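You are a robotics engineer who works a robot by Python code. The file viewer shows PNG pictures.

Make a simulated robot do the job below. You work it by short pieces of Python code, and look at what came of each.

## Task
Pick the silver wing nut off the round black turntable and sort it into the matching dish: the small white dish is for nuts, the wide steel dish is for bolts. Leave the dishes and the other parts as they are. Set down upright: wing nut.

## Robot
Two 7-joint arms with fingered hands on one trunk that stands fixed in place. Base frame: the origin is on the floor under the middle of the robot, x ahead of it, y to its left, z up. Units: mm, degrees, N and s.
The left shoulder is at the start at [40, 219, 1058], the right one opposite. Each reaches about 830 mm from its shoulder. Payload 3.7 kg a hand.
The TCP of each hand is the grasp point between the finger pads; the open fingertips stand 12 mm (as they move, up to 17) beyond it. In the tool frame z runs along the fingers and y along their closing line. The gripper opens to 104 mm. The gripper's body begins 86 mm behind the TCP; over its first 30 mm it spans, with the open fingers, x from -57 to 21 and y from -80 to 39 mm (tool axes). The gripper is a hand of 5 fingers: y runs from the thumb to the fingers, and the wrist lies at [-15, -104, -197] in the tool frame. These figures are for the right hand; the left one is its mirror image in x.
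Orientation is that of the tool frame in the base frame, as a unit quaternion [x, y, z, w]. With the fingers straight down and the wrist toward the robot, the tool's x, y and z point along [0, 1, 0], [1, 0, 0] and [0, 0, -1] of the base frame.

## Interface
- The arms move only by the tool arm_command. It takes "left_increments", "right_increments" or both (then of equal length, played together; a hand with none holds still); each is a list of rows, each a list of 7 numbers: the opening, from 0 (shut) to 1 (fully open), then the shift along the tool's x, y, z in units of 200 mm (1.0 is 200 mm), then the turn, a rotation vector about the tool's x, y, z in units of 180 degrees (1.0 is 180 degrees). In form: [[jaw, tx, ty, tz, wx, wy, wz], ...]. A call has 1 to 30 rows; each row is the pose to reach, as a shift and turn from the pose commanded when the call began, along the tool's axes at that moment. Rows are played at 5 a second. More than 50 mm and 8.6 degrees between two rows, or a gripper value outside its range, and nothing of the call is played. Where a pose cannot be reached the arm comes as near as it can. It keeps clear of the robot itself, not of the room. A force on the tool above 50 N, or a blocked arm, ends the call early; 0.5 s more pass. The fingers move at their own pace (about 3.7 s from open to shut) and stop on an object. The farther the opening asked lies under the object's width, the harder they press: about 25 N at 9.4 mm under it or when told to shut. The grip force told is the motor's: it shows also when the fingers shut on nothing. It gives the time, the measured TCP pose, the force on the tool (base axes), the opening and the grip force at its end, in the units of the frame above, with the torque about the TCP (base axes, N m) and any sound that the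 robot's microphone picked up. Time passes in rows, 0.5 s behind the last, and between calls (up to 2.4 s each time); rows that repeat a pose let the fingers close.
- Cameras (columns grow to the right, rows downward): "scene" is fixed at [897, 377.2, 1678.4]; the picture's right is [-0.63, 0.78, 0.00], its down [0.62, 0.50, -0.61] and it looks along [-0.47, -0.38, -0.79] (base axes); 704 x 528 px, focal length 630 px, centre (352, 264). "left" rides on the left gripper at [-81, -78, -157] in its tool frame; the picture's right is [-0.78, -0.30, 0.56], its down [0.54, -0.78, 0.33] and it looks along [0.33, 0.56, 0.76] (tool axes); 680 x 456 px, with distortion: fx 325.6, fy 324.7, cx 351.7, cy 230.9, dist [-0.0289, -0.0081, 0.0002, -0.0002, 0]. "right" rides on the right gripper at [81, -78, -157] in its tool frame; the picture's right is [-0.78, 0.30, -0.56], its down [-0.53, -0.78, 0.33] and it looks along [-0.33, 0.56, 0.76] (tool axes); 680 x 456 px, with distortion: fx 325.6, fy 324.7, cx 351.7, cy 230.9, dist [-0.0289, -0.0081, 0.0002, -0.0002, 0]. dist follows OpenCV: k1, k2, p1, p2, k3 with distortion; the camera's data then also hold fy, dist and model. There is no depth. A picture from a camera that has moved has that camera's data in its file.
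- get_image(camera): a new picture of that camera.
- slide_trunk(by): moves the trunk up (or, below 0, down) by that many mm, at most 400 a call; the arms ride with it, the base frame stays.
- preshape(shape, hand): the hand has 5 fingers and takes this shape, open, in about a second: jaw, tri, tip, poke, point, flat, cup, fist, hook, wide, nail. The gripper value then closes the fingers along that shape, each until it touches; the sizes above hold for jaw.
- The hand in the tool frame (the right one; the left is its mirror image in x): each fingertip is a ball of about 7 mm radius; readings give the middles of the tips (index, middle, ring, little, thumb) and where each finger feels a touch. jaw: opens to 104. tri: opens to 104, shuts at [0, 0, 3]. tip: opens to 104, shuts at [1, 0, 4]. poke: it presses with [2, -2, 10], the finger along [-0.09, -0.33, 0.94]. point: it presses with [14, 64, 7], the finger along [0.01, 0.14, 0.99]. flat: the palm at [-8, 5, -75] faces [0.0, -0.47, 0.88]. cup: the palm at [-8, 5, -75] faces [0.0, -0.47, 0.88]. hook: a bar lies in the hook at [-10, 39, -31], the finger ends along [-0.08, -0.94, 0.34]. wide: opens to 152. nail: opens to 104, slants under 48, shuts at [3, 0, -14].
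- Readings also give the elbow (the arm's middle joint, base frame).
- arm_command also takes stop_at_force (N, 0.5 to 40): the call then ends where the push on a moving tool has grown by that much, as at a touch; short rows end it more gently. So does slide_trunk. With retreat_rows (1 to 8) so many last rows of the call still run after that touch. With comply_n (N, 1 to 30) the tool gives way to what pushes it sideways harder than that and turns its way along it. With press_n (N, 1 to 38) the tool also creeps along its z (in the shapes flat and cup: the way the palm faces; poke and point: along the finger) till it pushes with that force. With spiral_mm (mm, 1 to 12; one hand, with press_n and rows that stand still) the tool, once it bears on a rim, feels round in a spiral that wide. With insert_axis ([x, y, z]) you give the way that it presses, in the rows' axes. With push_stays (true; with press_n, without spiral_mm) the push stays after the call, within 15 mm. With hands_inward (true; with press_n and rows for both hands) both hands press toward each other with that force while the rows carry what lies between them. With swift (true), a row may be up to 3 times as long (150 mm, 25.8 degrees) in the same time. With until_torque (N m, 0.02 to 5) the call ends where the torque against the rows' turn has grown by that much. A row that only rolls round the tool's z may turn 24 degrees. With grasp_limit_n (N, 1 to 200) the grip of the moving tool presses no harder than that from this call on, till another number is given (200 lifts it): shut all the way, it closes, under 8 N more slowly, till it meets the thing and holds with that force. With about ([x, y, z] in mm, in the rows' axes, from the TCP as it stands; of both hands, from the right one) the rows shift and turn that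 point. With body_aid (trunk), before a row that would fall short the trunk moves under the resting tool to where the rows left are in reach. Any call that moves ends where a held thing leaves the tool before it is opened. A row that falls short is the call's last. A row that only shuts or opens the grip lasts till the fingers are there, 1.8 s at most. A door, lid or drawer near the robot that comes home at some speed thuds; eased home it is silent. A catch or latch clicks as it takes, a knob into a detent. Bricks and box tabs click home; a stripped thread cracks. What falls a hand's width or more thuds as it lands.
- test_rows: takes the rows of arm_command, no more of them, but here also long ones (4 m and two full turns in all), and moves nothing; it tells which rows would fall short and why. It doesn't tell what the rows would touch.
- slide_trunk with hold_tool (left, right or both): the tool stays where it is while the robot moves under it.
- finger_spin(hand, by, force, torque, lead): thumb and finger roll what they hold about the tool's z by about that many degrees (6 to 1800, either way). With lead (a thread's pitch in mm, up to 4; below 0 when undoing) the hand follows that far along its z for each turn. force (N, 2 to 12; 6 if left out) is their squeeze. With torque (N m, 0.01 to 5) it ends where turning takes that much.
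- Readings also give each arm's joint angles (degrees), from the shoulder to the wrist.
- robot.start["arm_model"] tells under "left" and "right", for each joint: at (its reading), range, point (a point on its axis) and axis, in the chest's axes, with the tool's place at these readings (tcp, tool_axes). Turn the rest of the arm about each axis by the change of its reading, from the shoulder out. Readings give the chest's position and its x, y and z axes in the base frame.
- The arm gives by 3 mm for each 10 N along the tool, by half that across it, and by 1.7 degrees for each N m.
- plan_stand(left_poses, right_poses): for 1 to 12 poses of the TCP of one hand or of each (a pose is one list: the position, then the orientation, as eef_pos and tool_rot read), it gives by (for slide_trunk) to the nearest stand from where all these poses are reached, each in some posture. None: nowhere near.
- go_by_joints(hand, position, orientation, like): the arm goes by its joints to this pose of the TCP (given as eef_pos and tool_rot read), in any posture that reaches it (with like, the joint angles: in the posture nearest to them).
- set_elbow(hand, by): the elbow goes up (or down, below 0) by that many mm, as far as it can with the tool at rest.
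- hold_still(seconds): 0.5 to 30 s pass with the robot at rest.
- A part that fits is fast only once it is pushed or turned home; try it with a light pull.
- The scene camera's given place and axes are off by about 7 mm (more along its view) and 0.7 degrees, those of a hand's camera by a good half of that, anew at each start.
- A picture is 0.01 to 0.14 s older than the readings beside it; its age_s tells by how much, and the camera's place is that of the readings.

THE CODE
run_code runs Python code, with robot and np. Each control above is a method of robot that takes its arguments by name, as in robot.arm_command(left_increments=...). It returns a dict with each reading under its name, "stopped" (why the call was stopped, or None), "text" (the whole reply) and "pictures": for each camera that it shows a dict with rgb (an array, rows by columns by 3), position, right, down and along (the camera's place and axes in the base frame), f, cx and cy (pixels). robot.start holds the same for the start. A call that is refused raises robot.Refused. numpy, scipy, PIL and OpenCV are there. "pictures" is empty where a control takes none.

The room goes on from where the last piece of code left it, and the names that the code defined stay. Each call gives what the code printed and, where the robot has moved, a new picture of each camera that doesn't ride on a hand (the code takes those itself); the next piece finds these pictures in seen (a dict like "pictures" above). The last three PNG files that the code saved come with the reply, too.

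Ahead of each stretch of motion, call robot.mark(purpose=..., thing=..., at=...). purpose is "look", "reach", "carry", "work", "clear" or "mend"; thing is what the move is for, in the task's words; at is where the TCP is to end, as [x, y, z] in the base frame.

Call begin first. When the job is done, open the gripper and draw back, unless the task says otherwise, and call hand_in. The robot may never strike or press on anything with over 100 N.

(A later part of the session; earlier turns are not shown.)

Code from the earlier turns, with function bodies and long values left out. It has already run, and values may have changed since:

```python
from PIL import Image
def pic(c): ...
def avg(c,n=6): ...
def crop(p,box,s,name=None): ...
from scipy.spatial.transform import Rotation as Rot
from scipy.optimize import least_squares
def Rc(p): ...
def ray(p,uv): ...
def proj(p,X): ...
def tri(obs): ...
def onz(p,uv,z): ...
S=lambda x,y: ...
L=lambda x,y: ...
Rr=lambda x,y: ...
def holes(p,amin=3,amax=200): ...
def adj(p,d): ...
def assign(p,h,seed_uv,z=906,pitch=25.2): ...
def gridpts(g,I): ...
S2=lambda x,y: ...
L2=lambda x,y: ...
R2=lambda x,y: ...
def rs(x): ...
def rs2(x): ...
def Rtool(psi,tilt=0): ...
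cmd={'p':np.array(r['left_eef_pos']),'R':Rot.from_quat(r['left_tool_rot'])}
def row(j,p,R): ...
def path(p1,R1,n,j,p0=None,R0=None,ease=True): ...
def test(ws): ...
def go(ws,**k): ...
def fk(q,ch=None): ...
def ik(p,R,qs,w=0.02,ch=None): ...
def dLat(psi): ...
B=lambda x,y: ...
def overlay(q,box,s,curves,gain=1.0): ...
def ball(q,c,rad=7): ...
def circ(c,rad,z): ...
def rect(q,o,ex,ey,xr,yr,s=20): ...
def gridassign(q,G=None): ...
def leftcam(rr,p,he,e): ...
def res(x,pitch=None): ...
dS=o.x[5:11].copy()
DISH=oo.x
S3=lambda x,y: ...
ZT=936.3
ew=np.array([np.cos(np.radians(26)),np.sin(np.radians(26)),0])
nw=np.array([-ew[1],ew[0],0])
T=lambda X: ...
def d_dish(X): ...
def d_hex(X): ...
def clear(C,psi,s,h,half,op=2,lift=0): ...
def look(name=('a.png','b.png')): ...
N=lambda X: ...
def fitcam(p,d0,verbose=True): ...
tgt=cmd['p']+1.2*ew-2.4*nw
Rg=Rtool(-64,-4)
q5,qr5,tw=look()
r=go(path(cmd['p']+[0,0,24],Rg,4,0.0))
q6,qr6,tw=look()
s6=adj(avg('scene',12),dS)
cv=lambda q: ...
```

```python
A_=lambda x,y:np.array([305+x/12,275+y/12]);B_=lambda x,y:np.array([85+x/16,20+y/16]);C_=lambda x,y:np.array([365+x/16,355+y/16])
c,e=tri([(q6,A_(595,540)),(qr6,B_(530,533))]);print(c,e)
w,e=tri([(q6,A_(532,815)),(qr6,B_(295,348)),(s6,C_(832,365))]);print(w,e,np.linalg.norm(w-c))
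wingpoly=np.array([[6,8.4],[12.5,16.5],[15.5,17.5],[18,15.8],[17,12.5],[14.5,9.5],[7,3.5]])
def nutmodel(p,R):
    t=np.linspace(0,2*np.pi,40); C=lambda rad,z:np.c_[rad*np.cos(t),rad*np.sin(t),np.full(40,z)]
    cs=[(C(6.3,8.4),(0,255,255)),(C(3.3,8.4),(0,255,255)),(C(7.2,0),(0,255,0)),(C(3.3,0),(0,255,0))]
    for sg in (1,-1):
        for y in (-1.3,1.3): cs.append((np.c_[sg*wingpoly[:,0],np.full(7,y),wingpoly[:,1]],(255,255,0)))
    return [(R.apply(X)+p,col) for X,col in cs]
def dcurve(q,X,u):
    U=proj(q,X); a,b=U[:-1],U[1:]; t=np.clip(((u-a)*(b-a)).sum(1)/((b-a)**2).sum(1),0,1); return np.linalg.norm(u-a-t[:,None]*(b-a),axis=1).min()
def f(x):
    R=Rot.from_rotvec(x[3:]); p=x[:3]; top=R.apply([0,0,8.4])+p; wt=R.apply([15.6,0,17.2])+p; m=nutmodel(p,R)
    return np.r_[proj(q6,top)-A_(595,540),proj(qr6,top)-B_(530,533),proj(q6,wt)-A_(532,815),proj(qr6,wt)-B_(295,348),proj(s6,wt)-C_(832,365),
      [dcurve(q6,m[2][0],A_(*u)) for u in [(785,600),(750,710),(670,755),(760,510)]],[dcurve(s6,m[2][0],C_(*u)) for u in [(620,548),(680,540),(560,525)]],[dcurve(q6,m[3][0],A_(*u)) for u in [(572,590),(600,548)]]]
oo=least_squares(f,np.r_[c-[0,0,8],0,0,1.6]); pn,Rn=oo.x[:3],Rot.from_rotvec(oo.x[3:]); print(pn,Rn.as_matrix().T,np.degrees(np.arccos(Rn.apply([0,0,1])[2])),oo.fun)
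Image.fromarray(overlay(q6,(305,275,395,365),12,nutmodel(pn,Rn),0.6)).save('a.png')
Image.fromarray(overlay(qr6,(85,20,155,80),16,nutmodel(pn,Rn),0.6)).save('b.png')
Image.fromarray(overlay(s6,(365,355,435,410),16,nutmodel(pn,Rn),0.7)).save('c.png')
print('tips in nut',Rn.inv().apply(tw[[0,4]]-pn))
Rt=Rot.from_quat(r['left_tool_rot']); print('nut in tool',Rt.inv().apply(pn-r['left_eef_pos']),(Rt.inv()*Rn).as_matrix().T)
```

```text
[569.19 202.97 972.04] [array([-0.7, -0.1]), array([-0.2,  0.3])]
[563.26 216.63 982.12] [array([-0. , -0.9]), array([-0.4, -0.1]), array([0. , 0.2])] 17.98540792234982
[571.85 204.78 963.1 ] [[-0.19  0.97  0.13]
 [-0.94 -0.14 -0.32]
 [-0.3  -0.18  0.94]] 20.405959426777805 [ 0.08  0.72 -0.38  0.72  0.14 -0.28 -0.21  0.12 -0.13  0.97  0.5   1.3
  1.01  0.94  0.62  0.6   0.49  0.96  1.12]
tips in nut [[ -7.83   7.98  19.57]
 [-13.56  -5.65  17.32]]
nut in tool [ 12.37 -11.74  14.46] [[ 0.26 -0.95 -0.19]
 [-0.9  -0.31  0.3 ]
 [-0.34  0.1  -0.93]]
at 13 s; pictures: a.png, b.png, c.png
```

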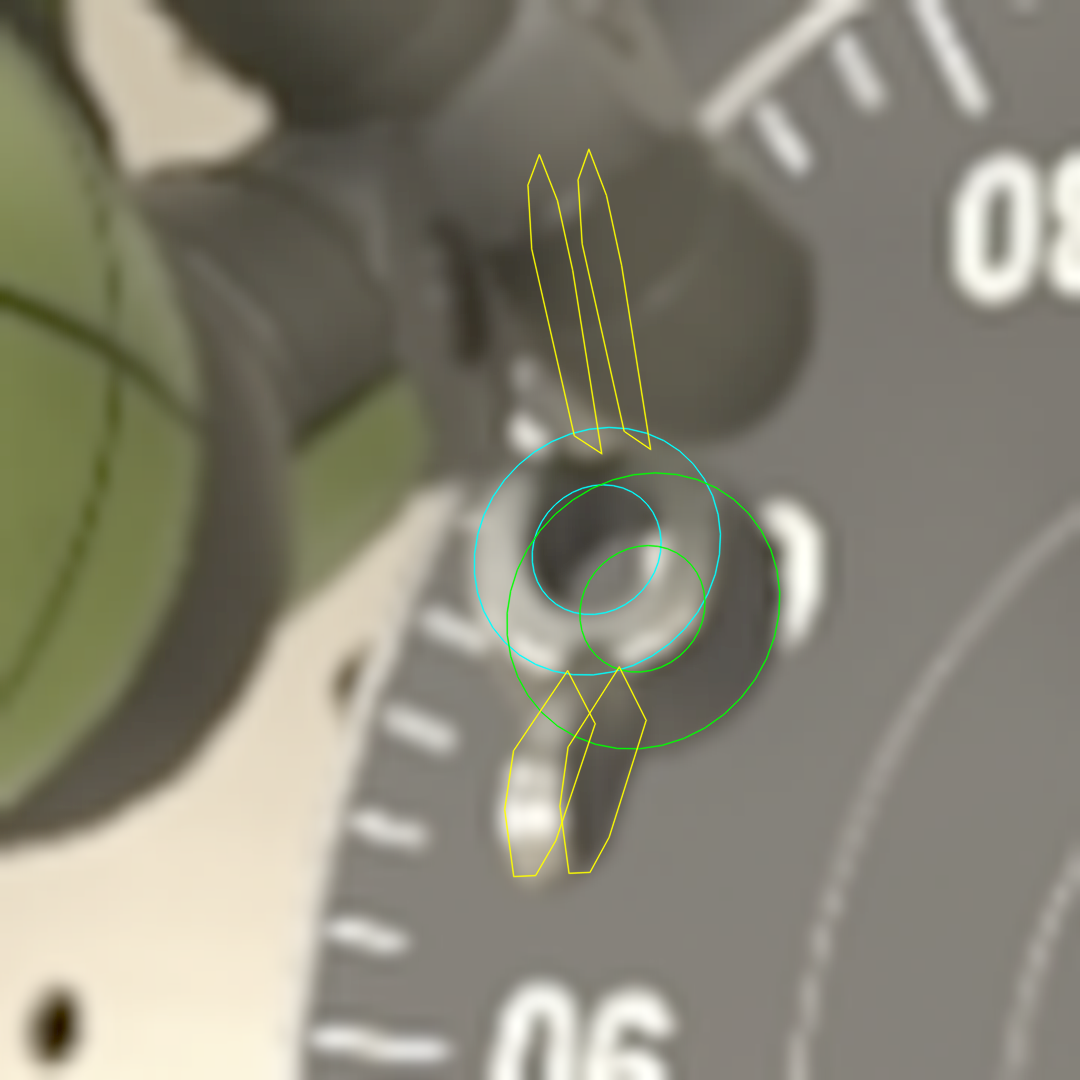

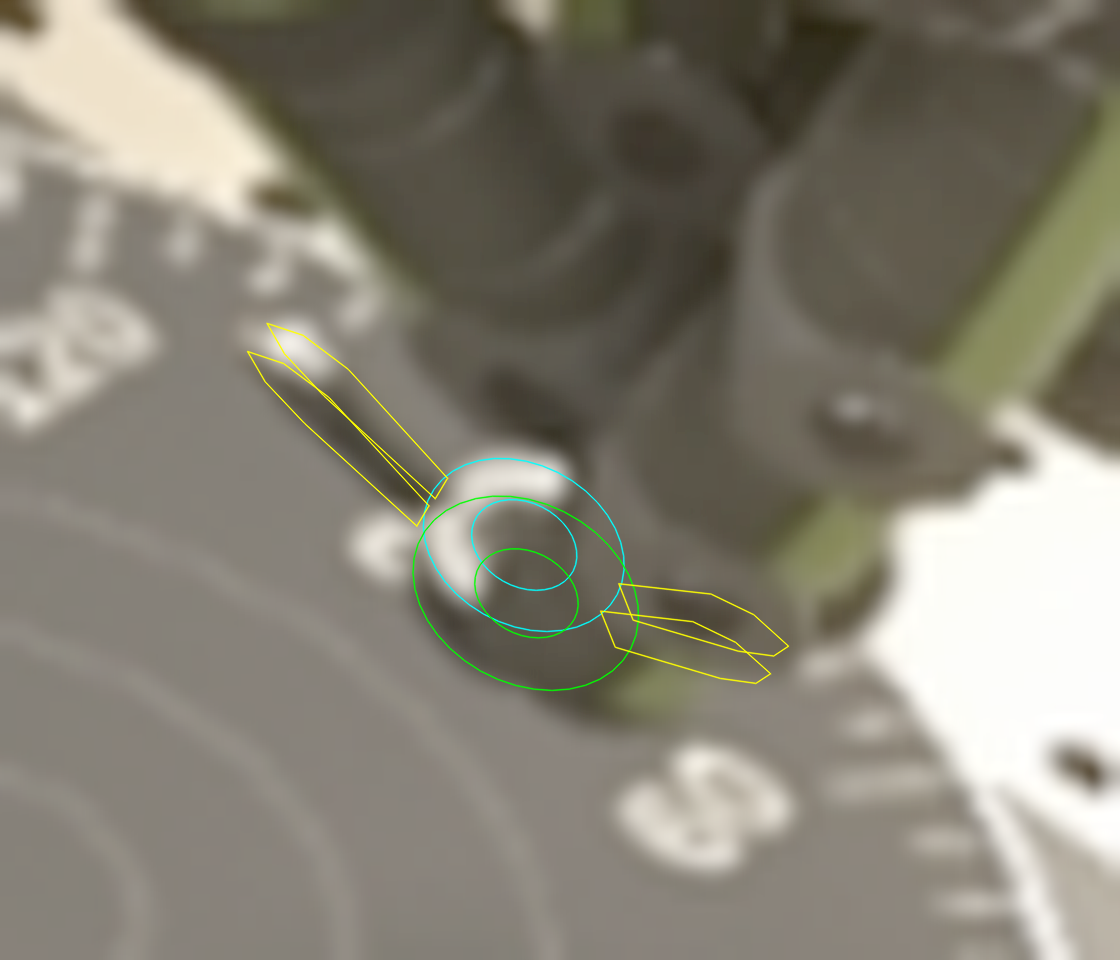

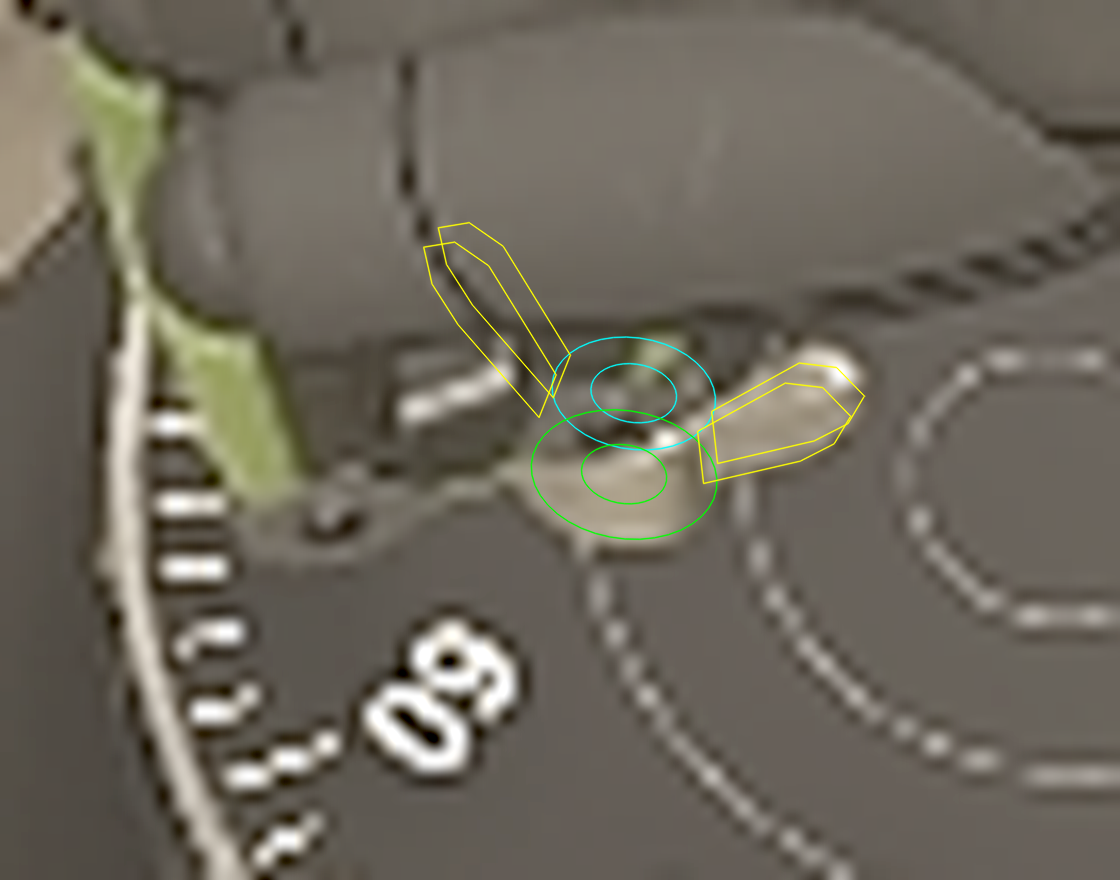

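```python
tgt=cmd['p']-[0,0,19]
robot.mark(purpose="mend",thing="silver wing nut",at=tgt.round(0).tolist())
r=go(path(tgt,Rg,4,0.0),grasp_limit_n=7)
def show(boxl=(310,255,420,365),boxr=(75,30,165,105)):
    global ql,qr,tw
    ql,qr,tw=look()
    Image.fromarray(overlay(ql,boxl,10,cv(ql),0.6)).save('a.png')
    Image.fromarray(overlay(qr,boxr,12,cv(qr),0.6)).save('b.png')
show()
```

```text
clock: 14.7
left_eef_pos: [565.2, 189.5, 959.5]
left_tool_rot: [0.974, 0.225, 0.009, 0.033]
left_force: [-0.4, 0.1, -0.3]
left_moment: [0.03, 0.02, -0.01]
left_grip_width: 0.0
left_gripper_force: 3.1
left_shape: tip
left_fingertips: [[-2.8, -4.1, 1.3], [9.0, -3.3, -46.3], [24.7, -6.6, -56.5], [36.8, -7.9, -61.6], [7.9, -0.5, -0.2]]
left_joint angles: [82.3, 42.6, -58.8, 77.4, 99.3, -78.6, -30.9]
left_elbow: [280.3, 422.7, 1035.0]
left joints allow a turn about the tool's z of: [60.0, -190.0]
trunk travel left (down, up): [-295.0, 177.0]
chest position: [2.7, 1.7, 1056.7]
stopped None
n 32 of 40 d [-2.84 -0.88  0.92 -0.28 -0.33 -0.14] rms 0.47536738620319396
n 140 of 159 d [ 6.78 -7.47 -6.1   0.34 -0.01 -0.1 ] rms 0.16481555450615665
HE pred [-1.81  0.04  0.14 -0.14 -0.3  -0.15]
at 19 s; pictures: scene, a.png, b.png
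```

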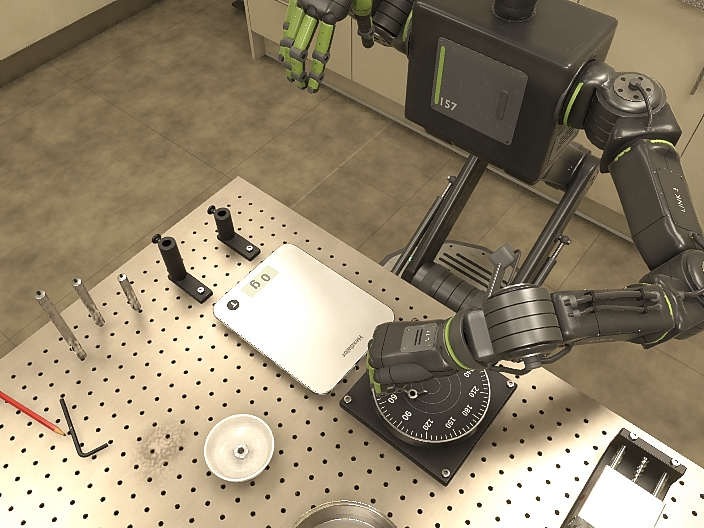

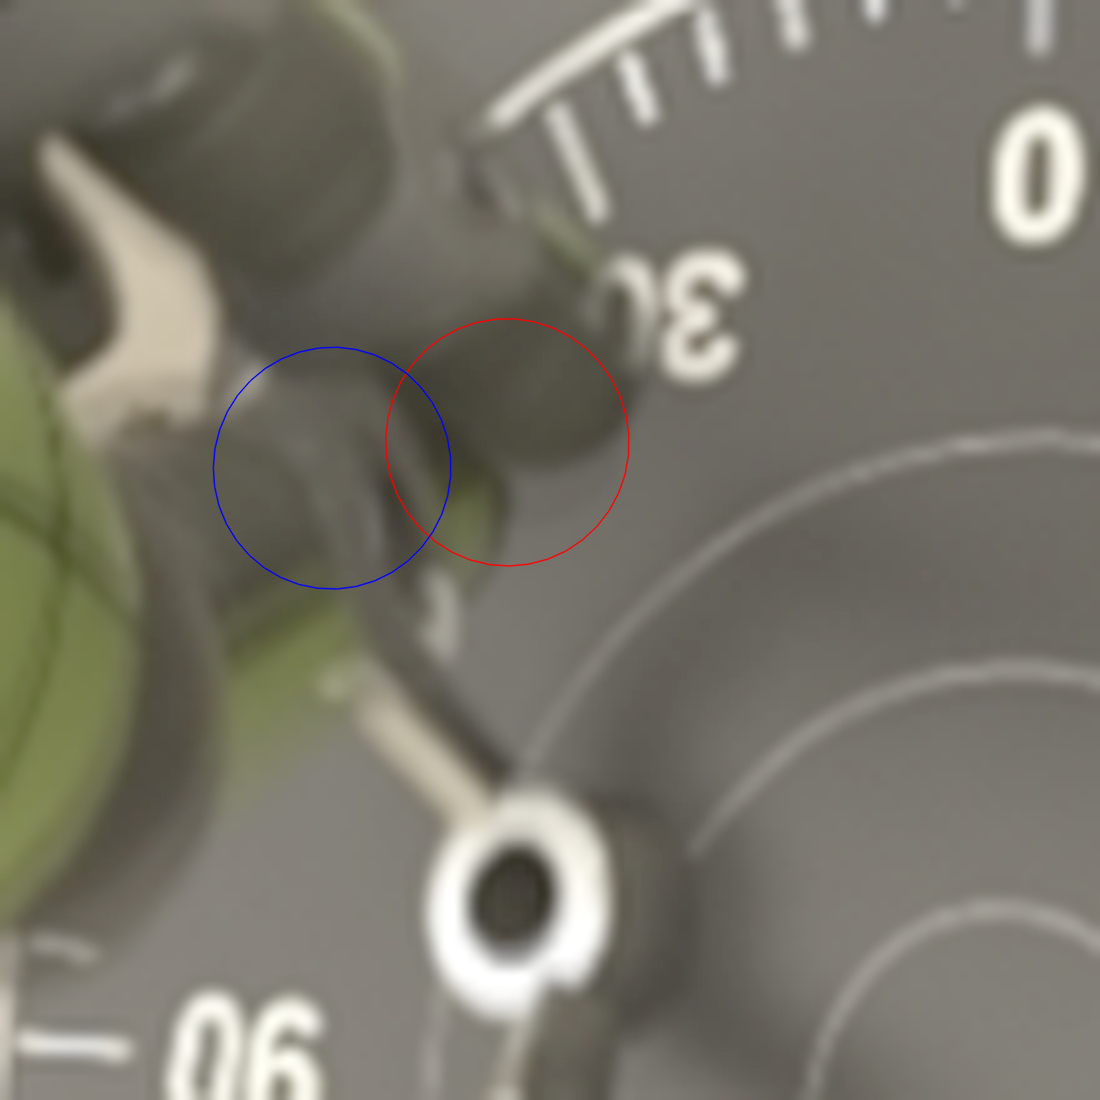

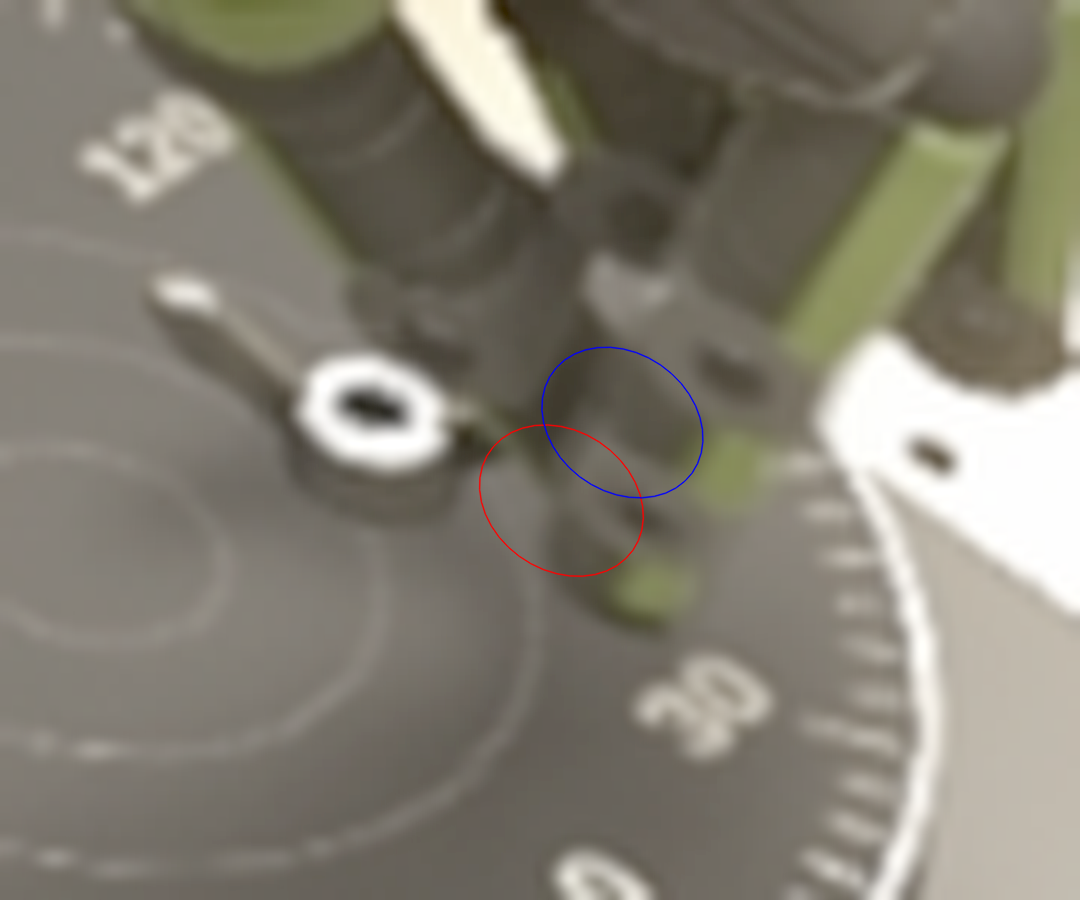

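```python
q7,qr7,tw=look(); s7=adj(avg('scene',8),dS)
Image.fromarray(overlay(q7,(310,270,430,390),9,[],0.6)).save('a.png')
Image.fromarray(overlay(qr7,(75,30,165,105),12,[],0.6)).save('b.png')
Image.fromarray(overlay(s7,(380,365,450,420),16,[],0.7)).save('c.png')
```

```text
n 32 of 42 d [-2.81 -0.85  0.94 -0.28 -0.33 -0.14] rms 0.4887614325103147
n 140 of 154 d [ 6.77 -7.46 -6.1   0.34 -0.01 -0.1 ] rms 0.1661238336713477
HE pred [-1.81  0.04  0.14 -0.14 -0.3  -0.15]
at 19 s; pictures: a.png, b.png, c.png
```

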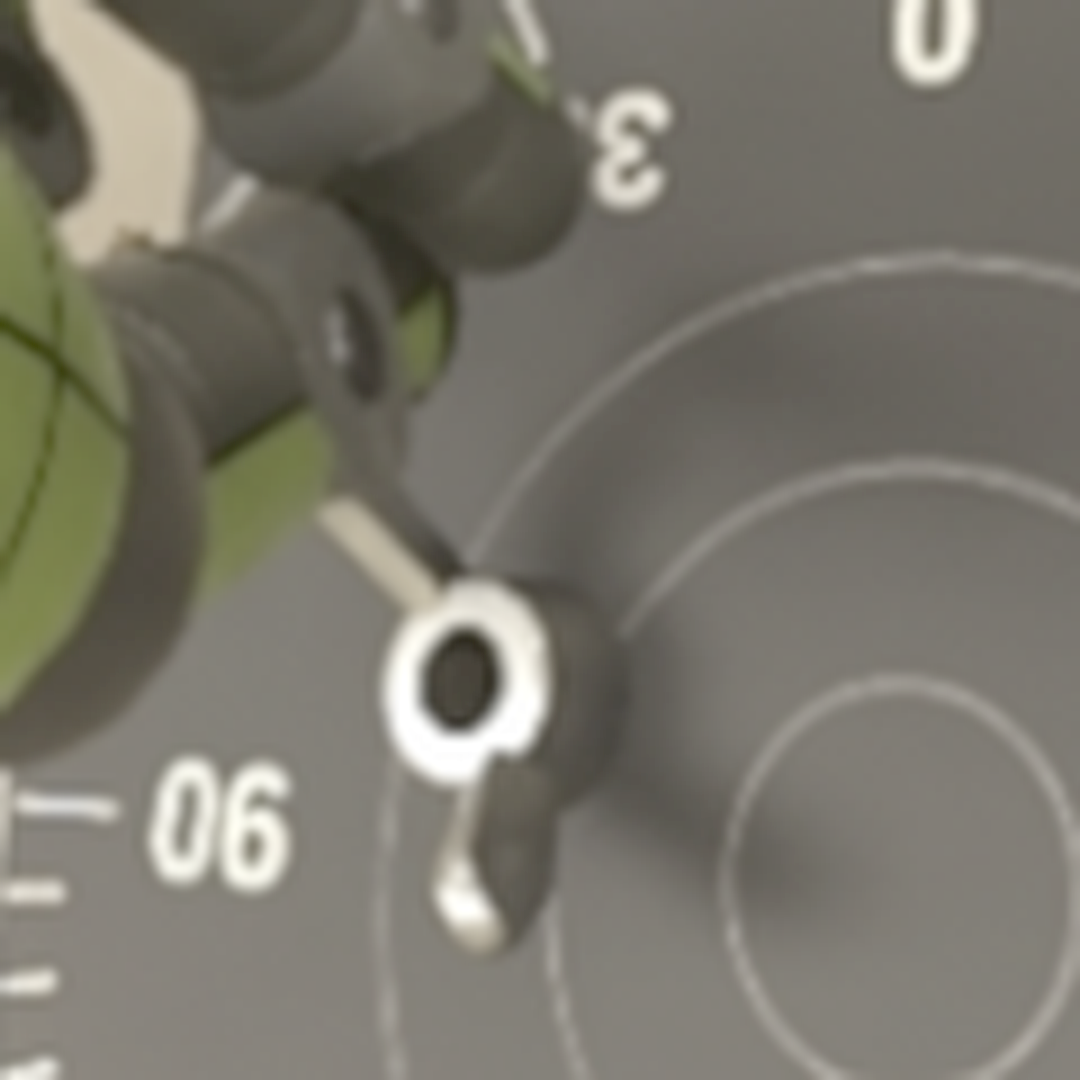

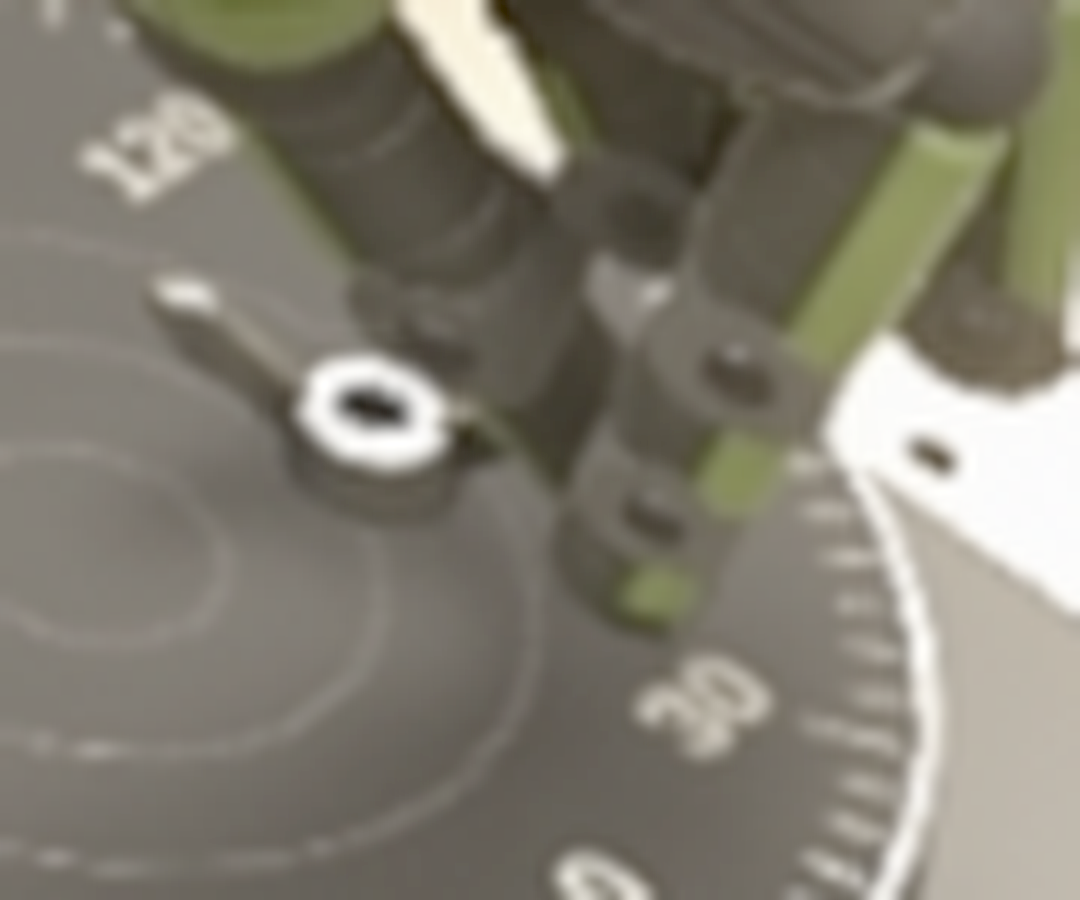

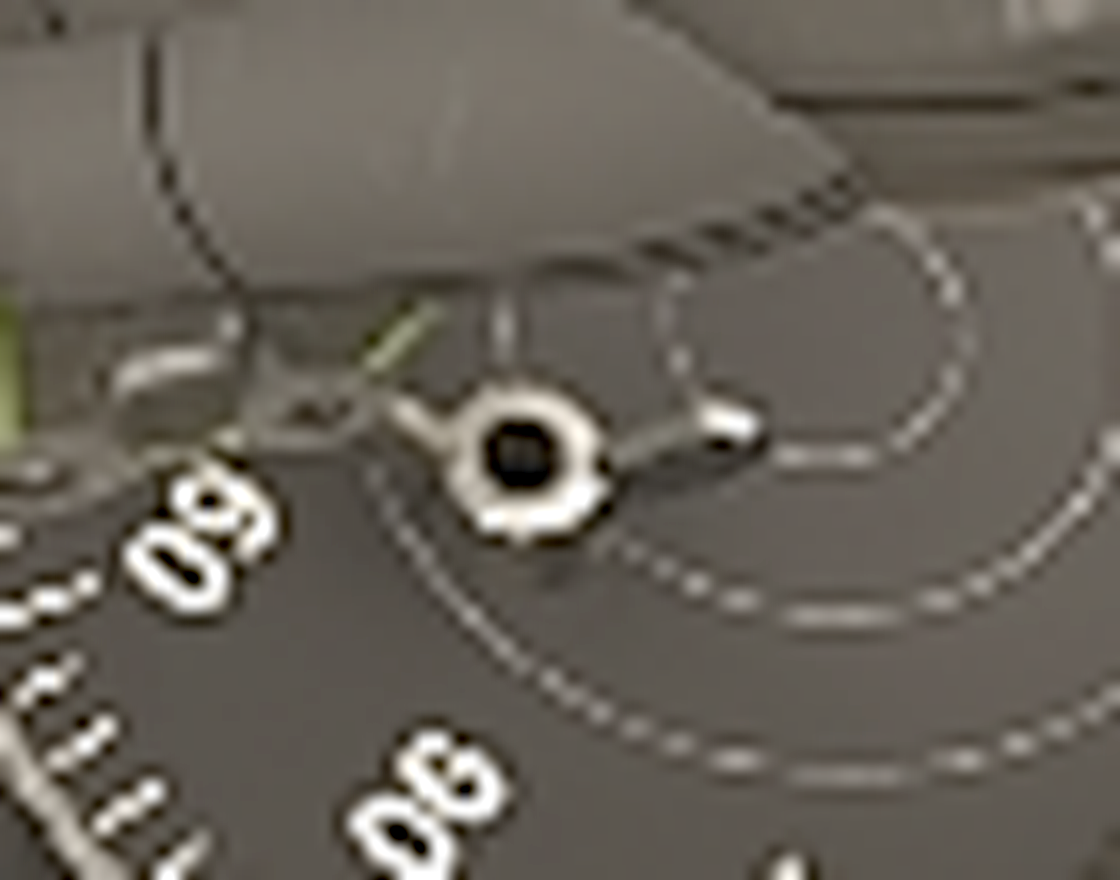

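```python
A_=lambda x,y:np.array([310+x/9,270+y/9]);B_=lambda x,y:np.array([75+x/12,30+y/12]);C_=lambda x,y:np.array([380+x/16,365+y/16])
c,e=tri([(q7,A_(463,679)),(qr7,B_(372,408)),(s7,C_(522,457))]);print(c,e)
w,e=tri([(q7,A_(463,900)),(qr7,B_(186,292)),(s7,C_(726,420))]);print(w,e,w-c,np.degrees(np.arctan2(*(w-c)[[1,0]])))
Rt=Rot.from_quat(r['left_tool_rot'])
X,e=tri([(q7,A_(487,172)),(qr7,B_(630,560))]);print('index',X,Rt.inv().apply(X-r['left_eef_pos']),e)
X,e=tri([(q7,A_(355,320)),(qr7,B_(575,425))]);print('thumb',X,Rt.inv().apply(X-r['left_eef_pos']),e)
Rn=Rot.from_euler('z',np.arctan2(*(w-c)[[1,0]])); pn=np.r_[c[:2],ZT]
Image.fromarray(overlay(q7,(310,270,430,390),9,nutmodel(pn,Rn),0.6)).save('a.png')
Image.fromarray(overlay(s7,(380,365,450,420),16,nutmodel(pn,Rn),0.7)).save('c.png')
```

```text
[566.75 216.06 944.6 ] [array([-0.2,  0. ]), array([0.1, 0.1]), array([ 0.1, -0. ])]
[558.55 229.17 954.44] [array([-0.3, -0.8]), array([0. , 0.1]), array([0.3, 0.1])] [-8.2  13.1   9.83] 122.03532883742167
index [561.6  185.14 954.88] [-5.16  2.02  4.75] [array([-0.3, -0. ]), array([-0.1,  0.1])]
thumb [567.87 195.76 959.55] [ 5.15 -4.44 -0.34] [array([-0.8, -0.1]), array([-0.2,  0.3])]
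at 19 s; pictures: a.png, c.png
```

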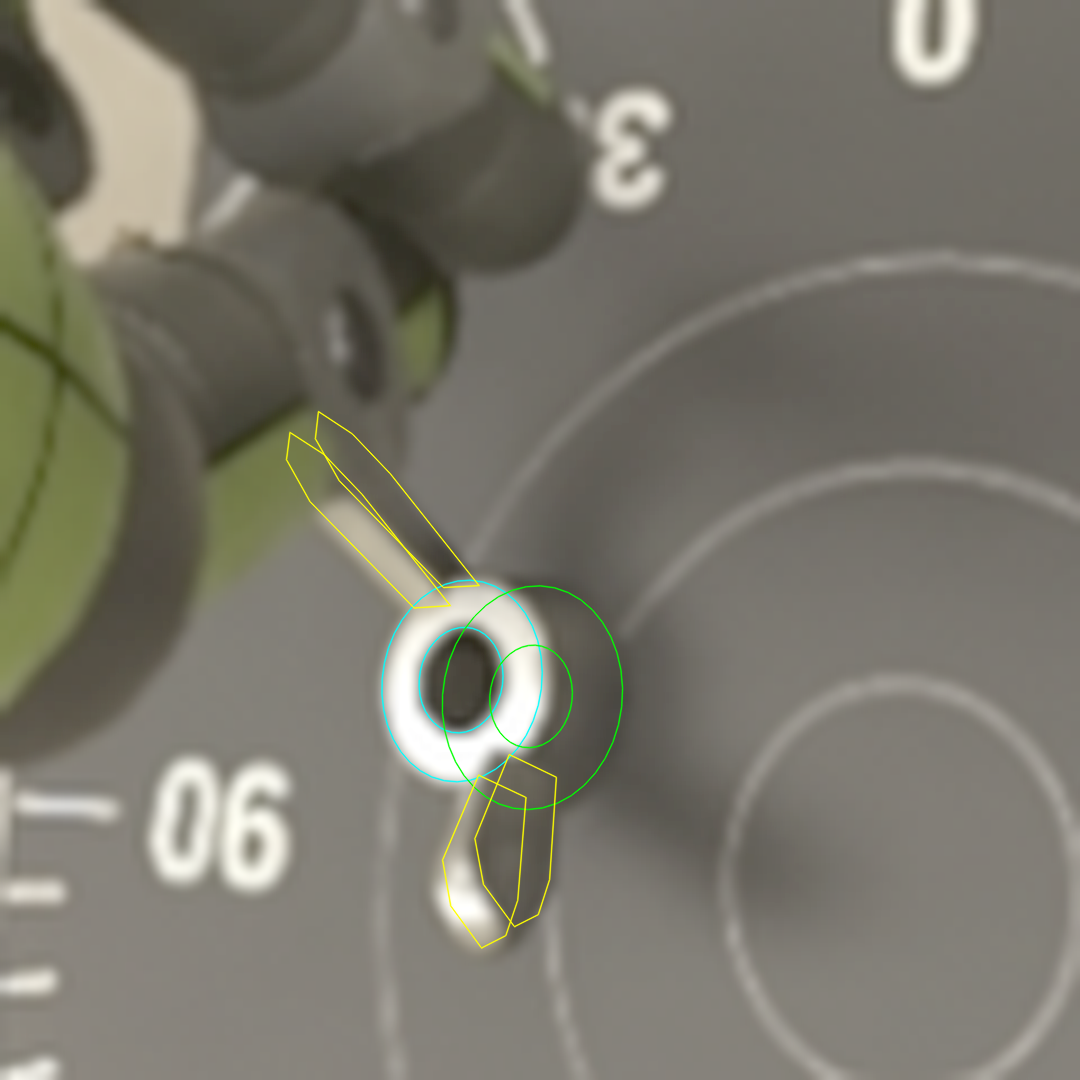

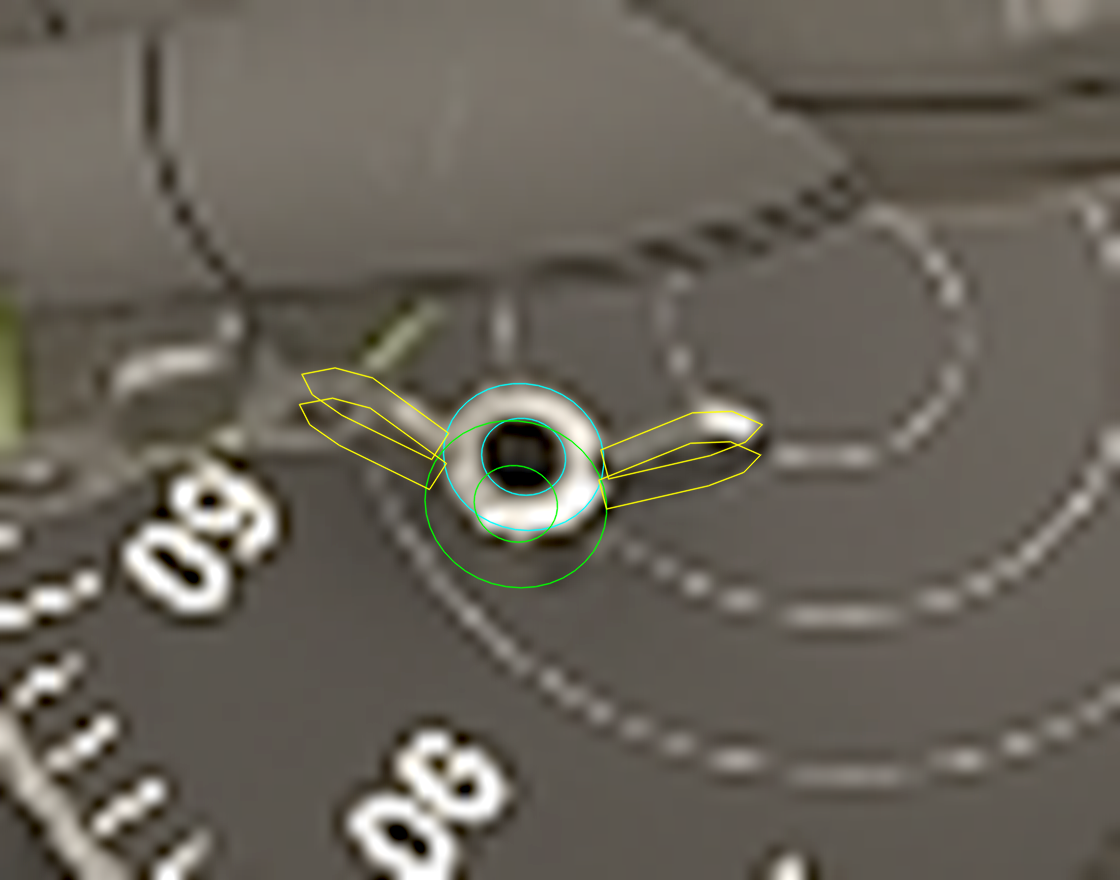

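```python
NUT=c[:2].copy(); WA=122.0
def RT(psi,tilt=-2,lean=-12): return Rtool(psi)*Rot.from_rotvec([0,np.radians(lean),0])*Rot.from_rotvec([np.radians(tilt),0,0])
for lean in (-8,-12):
  for psi2 in (10,18,25):
    Rg2=RT(-12,lean=lean); Rp=RT(psi2,lean=lean); az=np.radians(psi2+88); pp=DISH[:2]+17.3*np.array([np.cos(az),np.sin(az)])
    print(lean,psi2,pp)
    test([(0.25,[*NUT,975],Rg2),(0.25,[*NUT,947],Rg2),(0.25,[*NUT,962],Rg2),(0.25,[*pp,955],Rp),(0.25,[*pp,920],Rp)])
    print(ik(np.r_[pp,955],Rp,np.array([90,10,-60,40,60,-70,20.]),ch=np.array(r['chest position'])))
```

```text
-8 10 [747.9  106.58]
every row is in reach
left fingertips at the last pose, as now bent (base frame): [[750.0, 100.0, 917.0], [739.0, 121.0, 969.0], [734.0, 138.0, 975.0], [730.0, 149.0, 978.0], [744.0, 112.0, 919.0]]
(array([ 92.56,   3.11, -63.98,  27.48,  52.34, -67.31,  36.23]), np.float64(0.006062745919953509))
-8 18 [745.54 106.08]
every row is in reach
left fingertips at the last pose, as now bent (base frame): [[749.0, 100.0, 917.0], [735.0, 120.0, 969.0], [728.0, 135.0, 975.0], [722.0, 145.0, 978.0], [741.0, 111.0, 919.0]]
(array([ 92.76,   2.25, -66.02,  28.86,  48.3 , -70.35,  46.75]), np.float64(0.0060953452821215885))
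-8 25 [743.55 105.37]
every row is in reach
left fingertips at the last pose, as now bent (base frame): [[747.0, 100.0, 917.0], [732.0, 117.0, 969.0], [722.0, 132.0, 975.0], [716.0, 141.0, 978.0], [738.0, 110.0, 919.0]]
(array([ 93.38,   0.39, -67.73,  27.58,  45.63, -72.88,  54.51]), np.float64(0.007615077113558807))
-12 10 [747.9  106.58]
every row is in reach
left fingertips at the last pose, as now bent (base frame): [[750.0, 100.0, 917.0], [739.0, 125.0, 968.0], [734.0, 141.0, 972.0], [729.0, 153.0, 975.0], [744.0, 112.0, 919.0]]
(array([ 90.93,   5.99, -62.12,  31.9 ,  53.26, -66.69,  38.18]), np.float64(0.003992109833552225))
-12 18 [745.54 106.08]
every row is in reach
left fingertips at the last pose, as now bent (base frame): [[749.0, 100.0, 917.0], [734.0, 123.0, 968.0], [727.0, 139.0, 972.0], [721.0, 149.0, 975.0], [741.0, 111.0, 918.0]]
(array([ 90.86,   5.69, -64.02,  34.72,  48.44, -69.89,  49.52]), np.float64(0.007853642106557784))
-12 25 [743.55 105.37]
every row is in reach
left fingertips at the last pose, as now bent (base frame): [[747.0, 100.0, 917.0], [730.0, 121.0, 968.0], [721.0, 135.0, 972.0], [714.0, 145.0, 975.0], [738.0, 109.0, 919.0]]
(array([ 91.21,   4.45, -65.53,  35.03,  44.98, -72.86,  58.05]), np.float64(0.010155247769525545))
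at 19 s; pictures: scene
```

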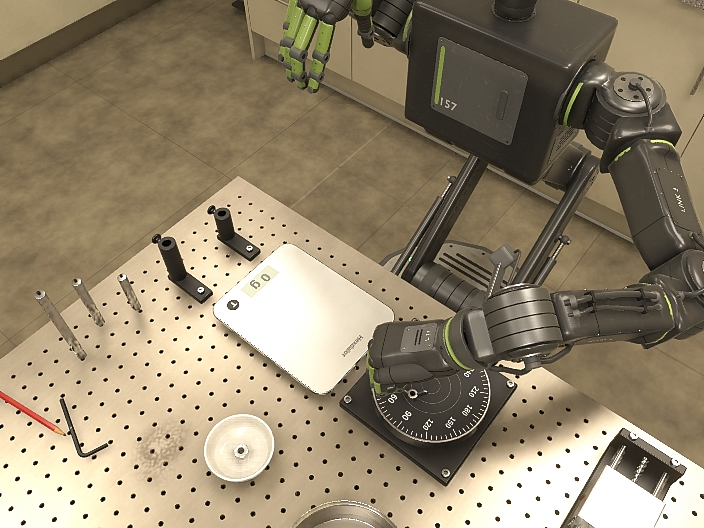

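```python
Rg2=RT(-11,lean=-10)
pg=np.r_[NUT,ZT+7]-Rg2.apply([0,0,4])
robot.mark(purpose="mend",thing="silver wing nut",at=pg.round(0).tolist())
p0=cmd['p'].copy(); J=0.22
ws=[(0.0,p0+[0,-1,6],Rg),(J,p0+[0,-1,15],Rg)]
ws+=path(pg+[0,0,30],Rg2,9,J,p0=p0+[0,-1,19],R0=Rg)
ws+=path(pg+[0,0,5],Rg2,4,J,p0=pg+[0,0,30],R0=Rg2)
r=go(ws,grasp_limit_n=4)
show((320,255,420,350),(65,25,145,95))
Rh=Rtool(-11)
N=lambda X:np.array([(X-np.r_[NUT,ZT])@Rh.apply([1,0,0]),(X-np.r_[NUT,ZT])@Rh.apply([0,1,0]),X[2]-ZT])
print(cmd['p'],N(tw[0]),N(tw[4]))
```

```text
clock: 22.7
left_eef_pos: [566.3, 217.0, 951.0]
left_tool_rot: [0.767, 0.636, -0.056, 0.069]
left_force: [0.3, 0.0, -0.6]
left_moment: [0.0, 0.02, 0.03]
left_grip_width: 25.7
left_gripper_force: 0.0
left_shape: tip
left_fingertips: [[-0.5, 18.1, 4.0], [8.2, -3.3, -47.0], [25.4, -7.1, -54.4], [37.1, -8.3, -61.3], [1.3, -19.5, 3.3]]
left_joint angles: [84.1, 52.1, -66.0, 96.0, 74.9, -71.7, 35.3]
left_elbow: [248.7, 456.8, 1044.9]
left joints allow a turn about the tool's z of: [110.0, -140.0]
trunk travel left (down, up): [-295.0, 177.0]
chest position: [1.5, 1.1, 1056.6]
stopped None
n 64 of 68 d [-1.55 -1.62  0.1   0.12 -0.41 -0.1 ] rms 0.1534549319776929
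n 141 of 152 d [ 6.72 -7.41 -6.11  0.34 -0.01 -0.11] rms 0.16585084279693316
HE pred [-1.1  -1.38  0.45  0.15 -0.32 -0.1 ]
[566.74 216.77 952.24] [-0.19 17.62 11.48] [  1.37 -19.99  10.55]
at 23 s; pictures: scene, a.png, b.png
```

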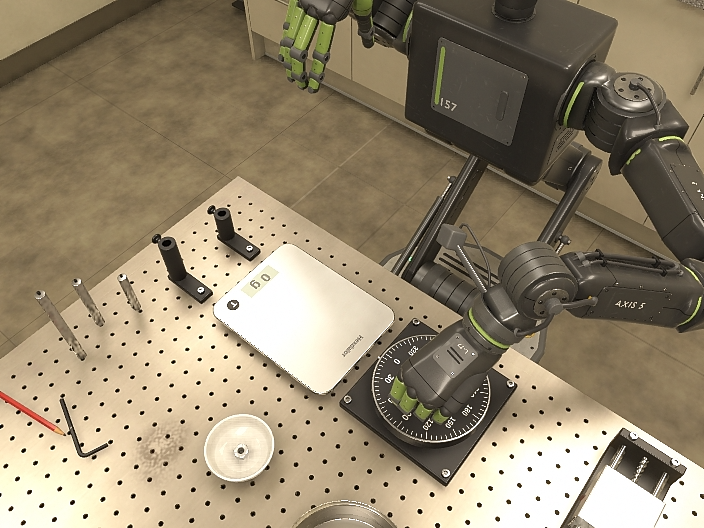

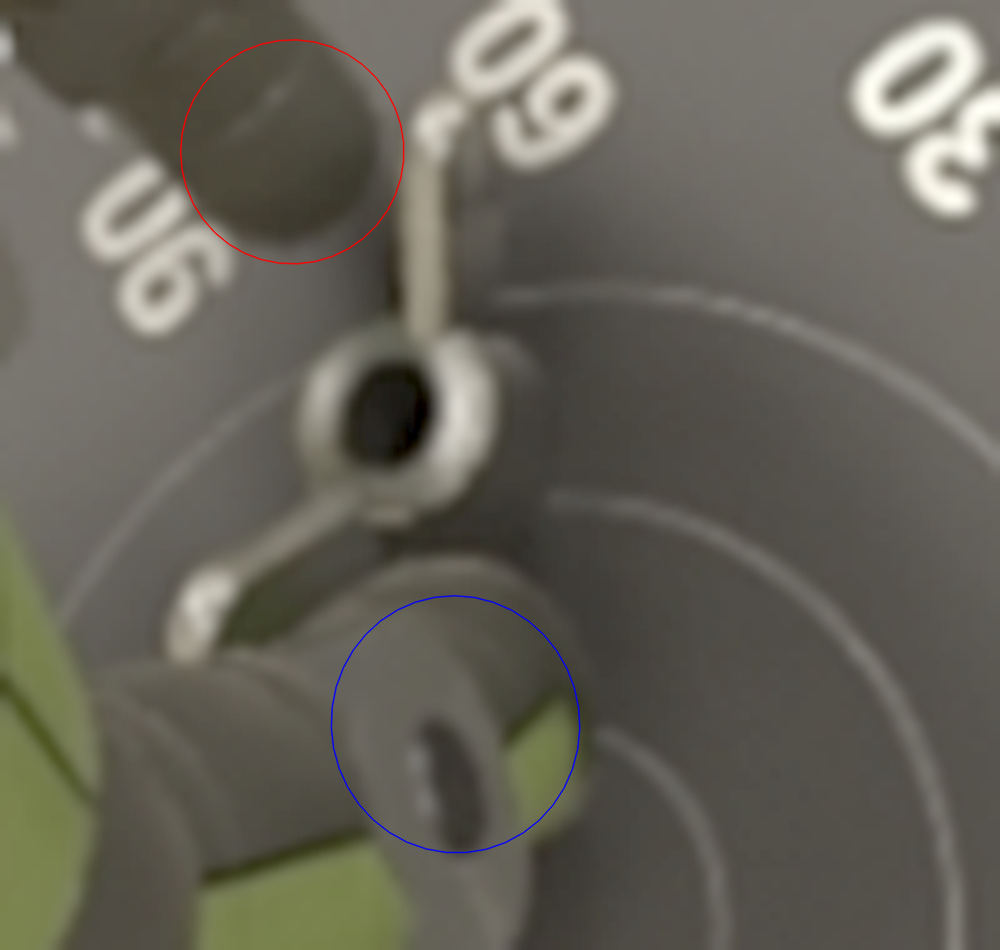

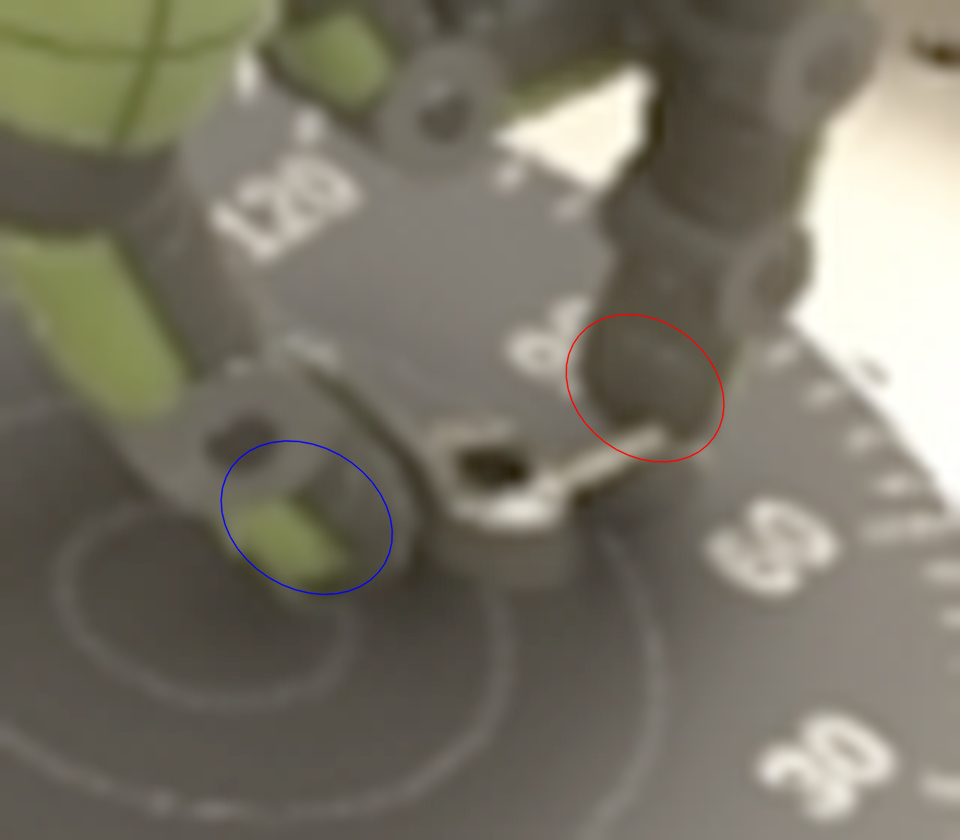

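```python
A_=lambda x,y:np.array([320+x/10,255+y/10]);B_=lambda x,y:np.array([65+x/12,25+y/12])
for nm,a,b in [('nut',(391,415),(492,468)),('index',(278,140),(650,372)),('thumb',(458,700),(322,515))]:
    X,e=tri([(ql,A_(*a)),(qr,B_(*b))]); print(nm,N(X),e)
def silfit(obs,x0):
    def f(x):
        out=[]
        for q,us in obs:
            for u in us:
                o_,d=ray(q,u); out.append(np.linalg.norm(np.cross(x[:3]-o_,d))-x[3])
        return np.r_[out,0.03*(x-x0)]
    o=least_squares(f,x0); return o.x,o.fun[:-4]
x,e=silfit([(ql,[A_(*u) for u in [(378,150),(355,205),(290,242),(225,222),(360,90),(175,170)]]),(qr,[B_(*u) for u in [(582,360),(595,400),(625,425),(700,435),(722,400)]])],np.r_[tw[0],7]); print(N(x[:3]),x[3],e)
x,e=silfit([(ql,[A_(*u) for u in [(450,555),(530,580),(580,640),(595,720),(380,572),(330,610)]]),(qr,[B_(*u) for u in [(415,520),(400,570),(330,605),(290,595),(395,465)]])],np.r_[tw[4],7]); print(N(x[:3]),x[3],e)
```

```text
nut [-0.26 -0.57  9.17] [array([0. , 0.1]), array([ 0., -0.])]
index [-0.17 17.93 13.41] [array([-0.1, -0.4]), array([-0.2,  0.1])]
thumb [  0.51 -19.12  11.34] [array([ 0. , -0.1]), array([-0.,  0.])]
[ 0.44 19.01 12.  ] 6.380535908254394 [ 0.25  0.38  0.44 -0.1  -0.29  0.2  -0.21 -0.25 -0.52  0.12 -0.03]
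[  1.47 -19.39  11.31] 8.585863130102888 [-0.03  0.08 -0.01 -0.16 -0.16 -0.1   0.02 -0.19  0.21  0.01  0.33]
at 23 s; pictures: none, as the robot has not moved
```

```python
Rg3=RT(-11,tilt=0,lean=-10)
tgt=cmd['p']+Rh.apply([-0.5,-0.4,0])+[0,0,-2.5]
robot.mark(purpose="reach",thing="silver wing nut",at=tgt.round(0).tolist())
r=go([(J,tgt,Rg3)]*4,press_n=1.5)
cmd['p']=np.array(r['left_eef_pos'])
Rt=Rot.from_quat(r['left_tool_rot']); tw=Rt.apply(r['left_fingertips'])+r['left_eef_pos']; print(N(tw[0]),N(tw[4]))
```

```text
clock: 23.9
left_eef_pos: [566.6, 215.9, 948.3]
left_tool_rot: [0.769, 0.634, -0.065, 0.056]
left_force: [-0.1, 0.4, 2.8]
left_mean force: [-0.22, 0.02, 1.27]
left_moment: [0.02, 0.06, -0.05]
left_grip_width: 23.8
left_gripper_force: 0.1
left_shape: tip
left_fingertips: [[-0.5, 18.1, 4.0], [8.2, -3.3, -47.0], [25.4, -7.1, -54.4], [37.1, -8.3, -61.3], [0.6, -18.8, 2.8]]
left_touch: [-, -, -, -, [5.6, -21.0, 12.0]]
left_joint angles: [84.3, 51.0, -66.2, 94.2, 76.0, -73.1, 34.1]
left_elbow: [252.6, 453.7, 1044.6]
left joints allow a turn about the tool's z of: [100.0, -140.0]
trunk travel left (down, up): [-295.0, 177.0]
chest position: [1.0, 0.9, 1056.6]
stopped None
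[-1.36 18.    8.21] [ -0.09 -18.9    9.07]
at 24 s; pictures: scene
```

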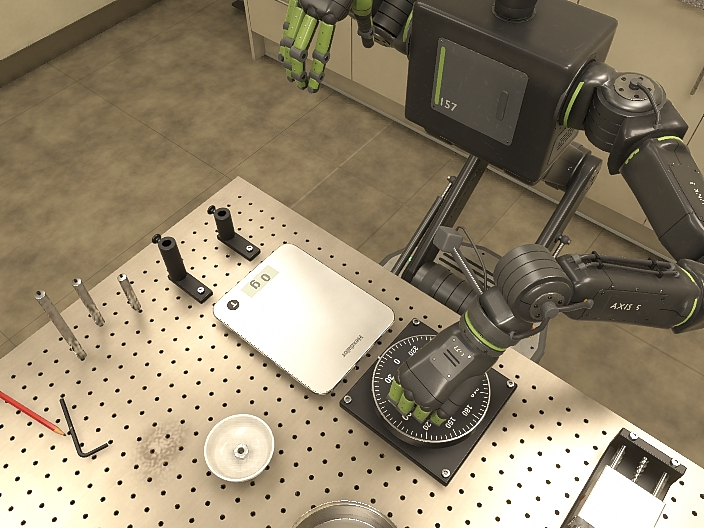

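```python
r=go([(0.0,cmd['p'],Rg3)]*4,press_n=1.5,grasp_limit_n=4)
cmd['p']=np.array(r['left_eef_pos'])
show((320,255,420,350),(65,25,145,95))
print(N(tw[0]),N(tw[4]))
```

```text
clock: 25.8
left_eef_pos: [566.2, 215.8, 948.1]
left_tool_rot: [0.769, 0.634, -0.065, 0.056]
left_force: [-0.6, -0.3, 2.3]
left_mean force: [-0.34, -0.01, 1.1]
left_moment: [0.03, 0.04, 0.01]
left_grip_width: 7.6
left_gripper_force: 3.0
left_shape: tip
left_fingertips: [[-1.3, 12.3, 4.4], [8.1, -3.1, -54.0], [25.3, -5.9, -61.2], [37.0, -8.2, -66.9], [0.2, -12.1, 3.0]]
left_touch: [[-1.2, 7.4, 5.0], -, -, -, [1.3, -8.7, 7.2]]
left_joint angles: [84.3, 51.1, -66.2, 94.4, 76.0, -73.1, 34.1]
left_elbow: [253.6, 454.5, 1042.4]
left joints allow a turn about the tool's z of: [100.0, -140.0]
trunk travel left (down, up): [-295.0, 177.0]
chest position: [1.2, 0.9, 1056.6]
stopped None
n 70 of 73 d [-1.17 -3.43  0.52  0.23 -0.3  -0.08] rms 0.15958534075617714
n 138 of 148 d [ 6.73 -7.36 -6.16  0.34 -0.02 -0.11] rms 0.17470165733757131
HE pred [-1.1  -1.37  0.47  0.14 -0.32 -0.11]
[-2.39 11.83  7.73] [ -0.69 -12.57   8.77]
at 26 s; pictures: scene, a.png, b.png
```

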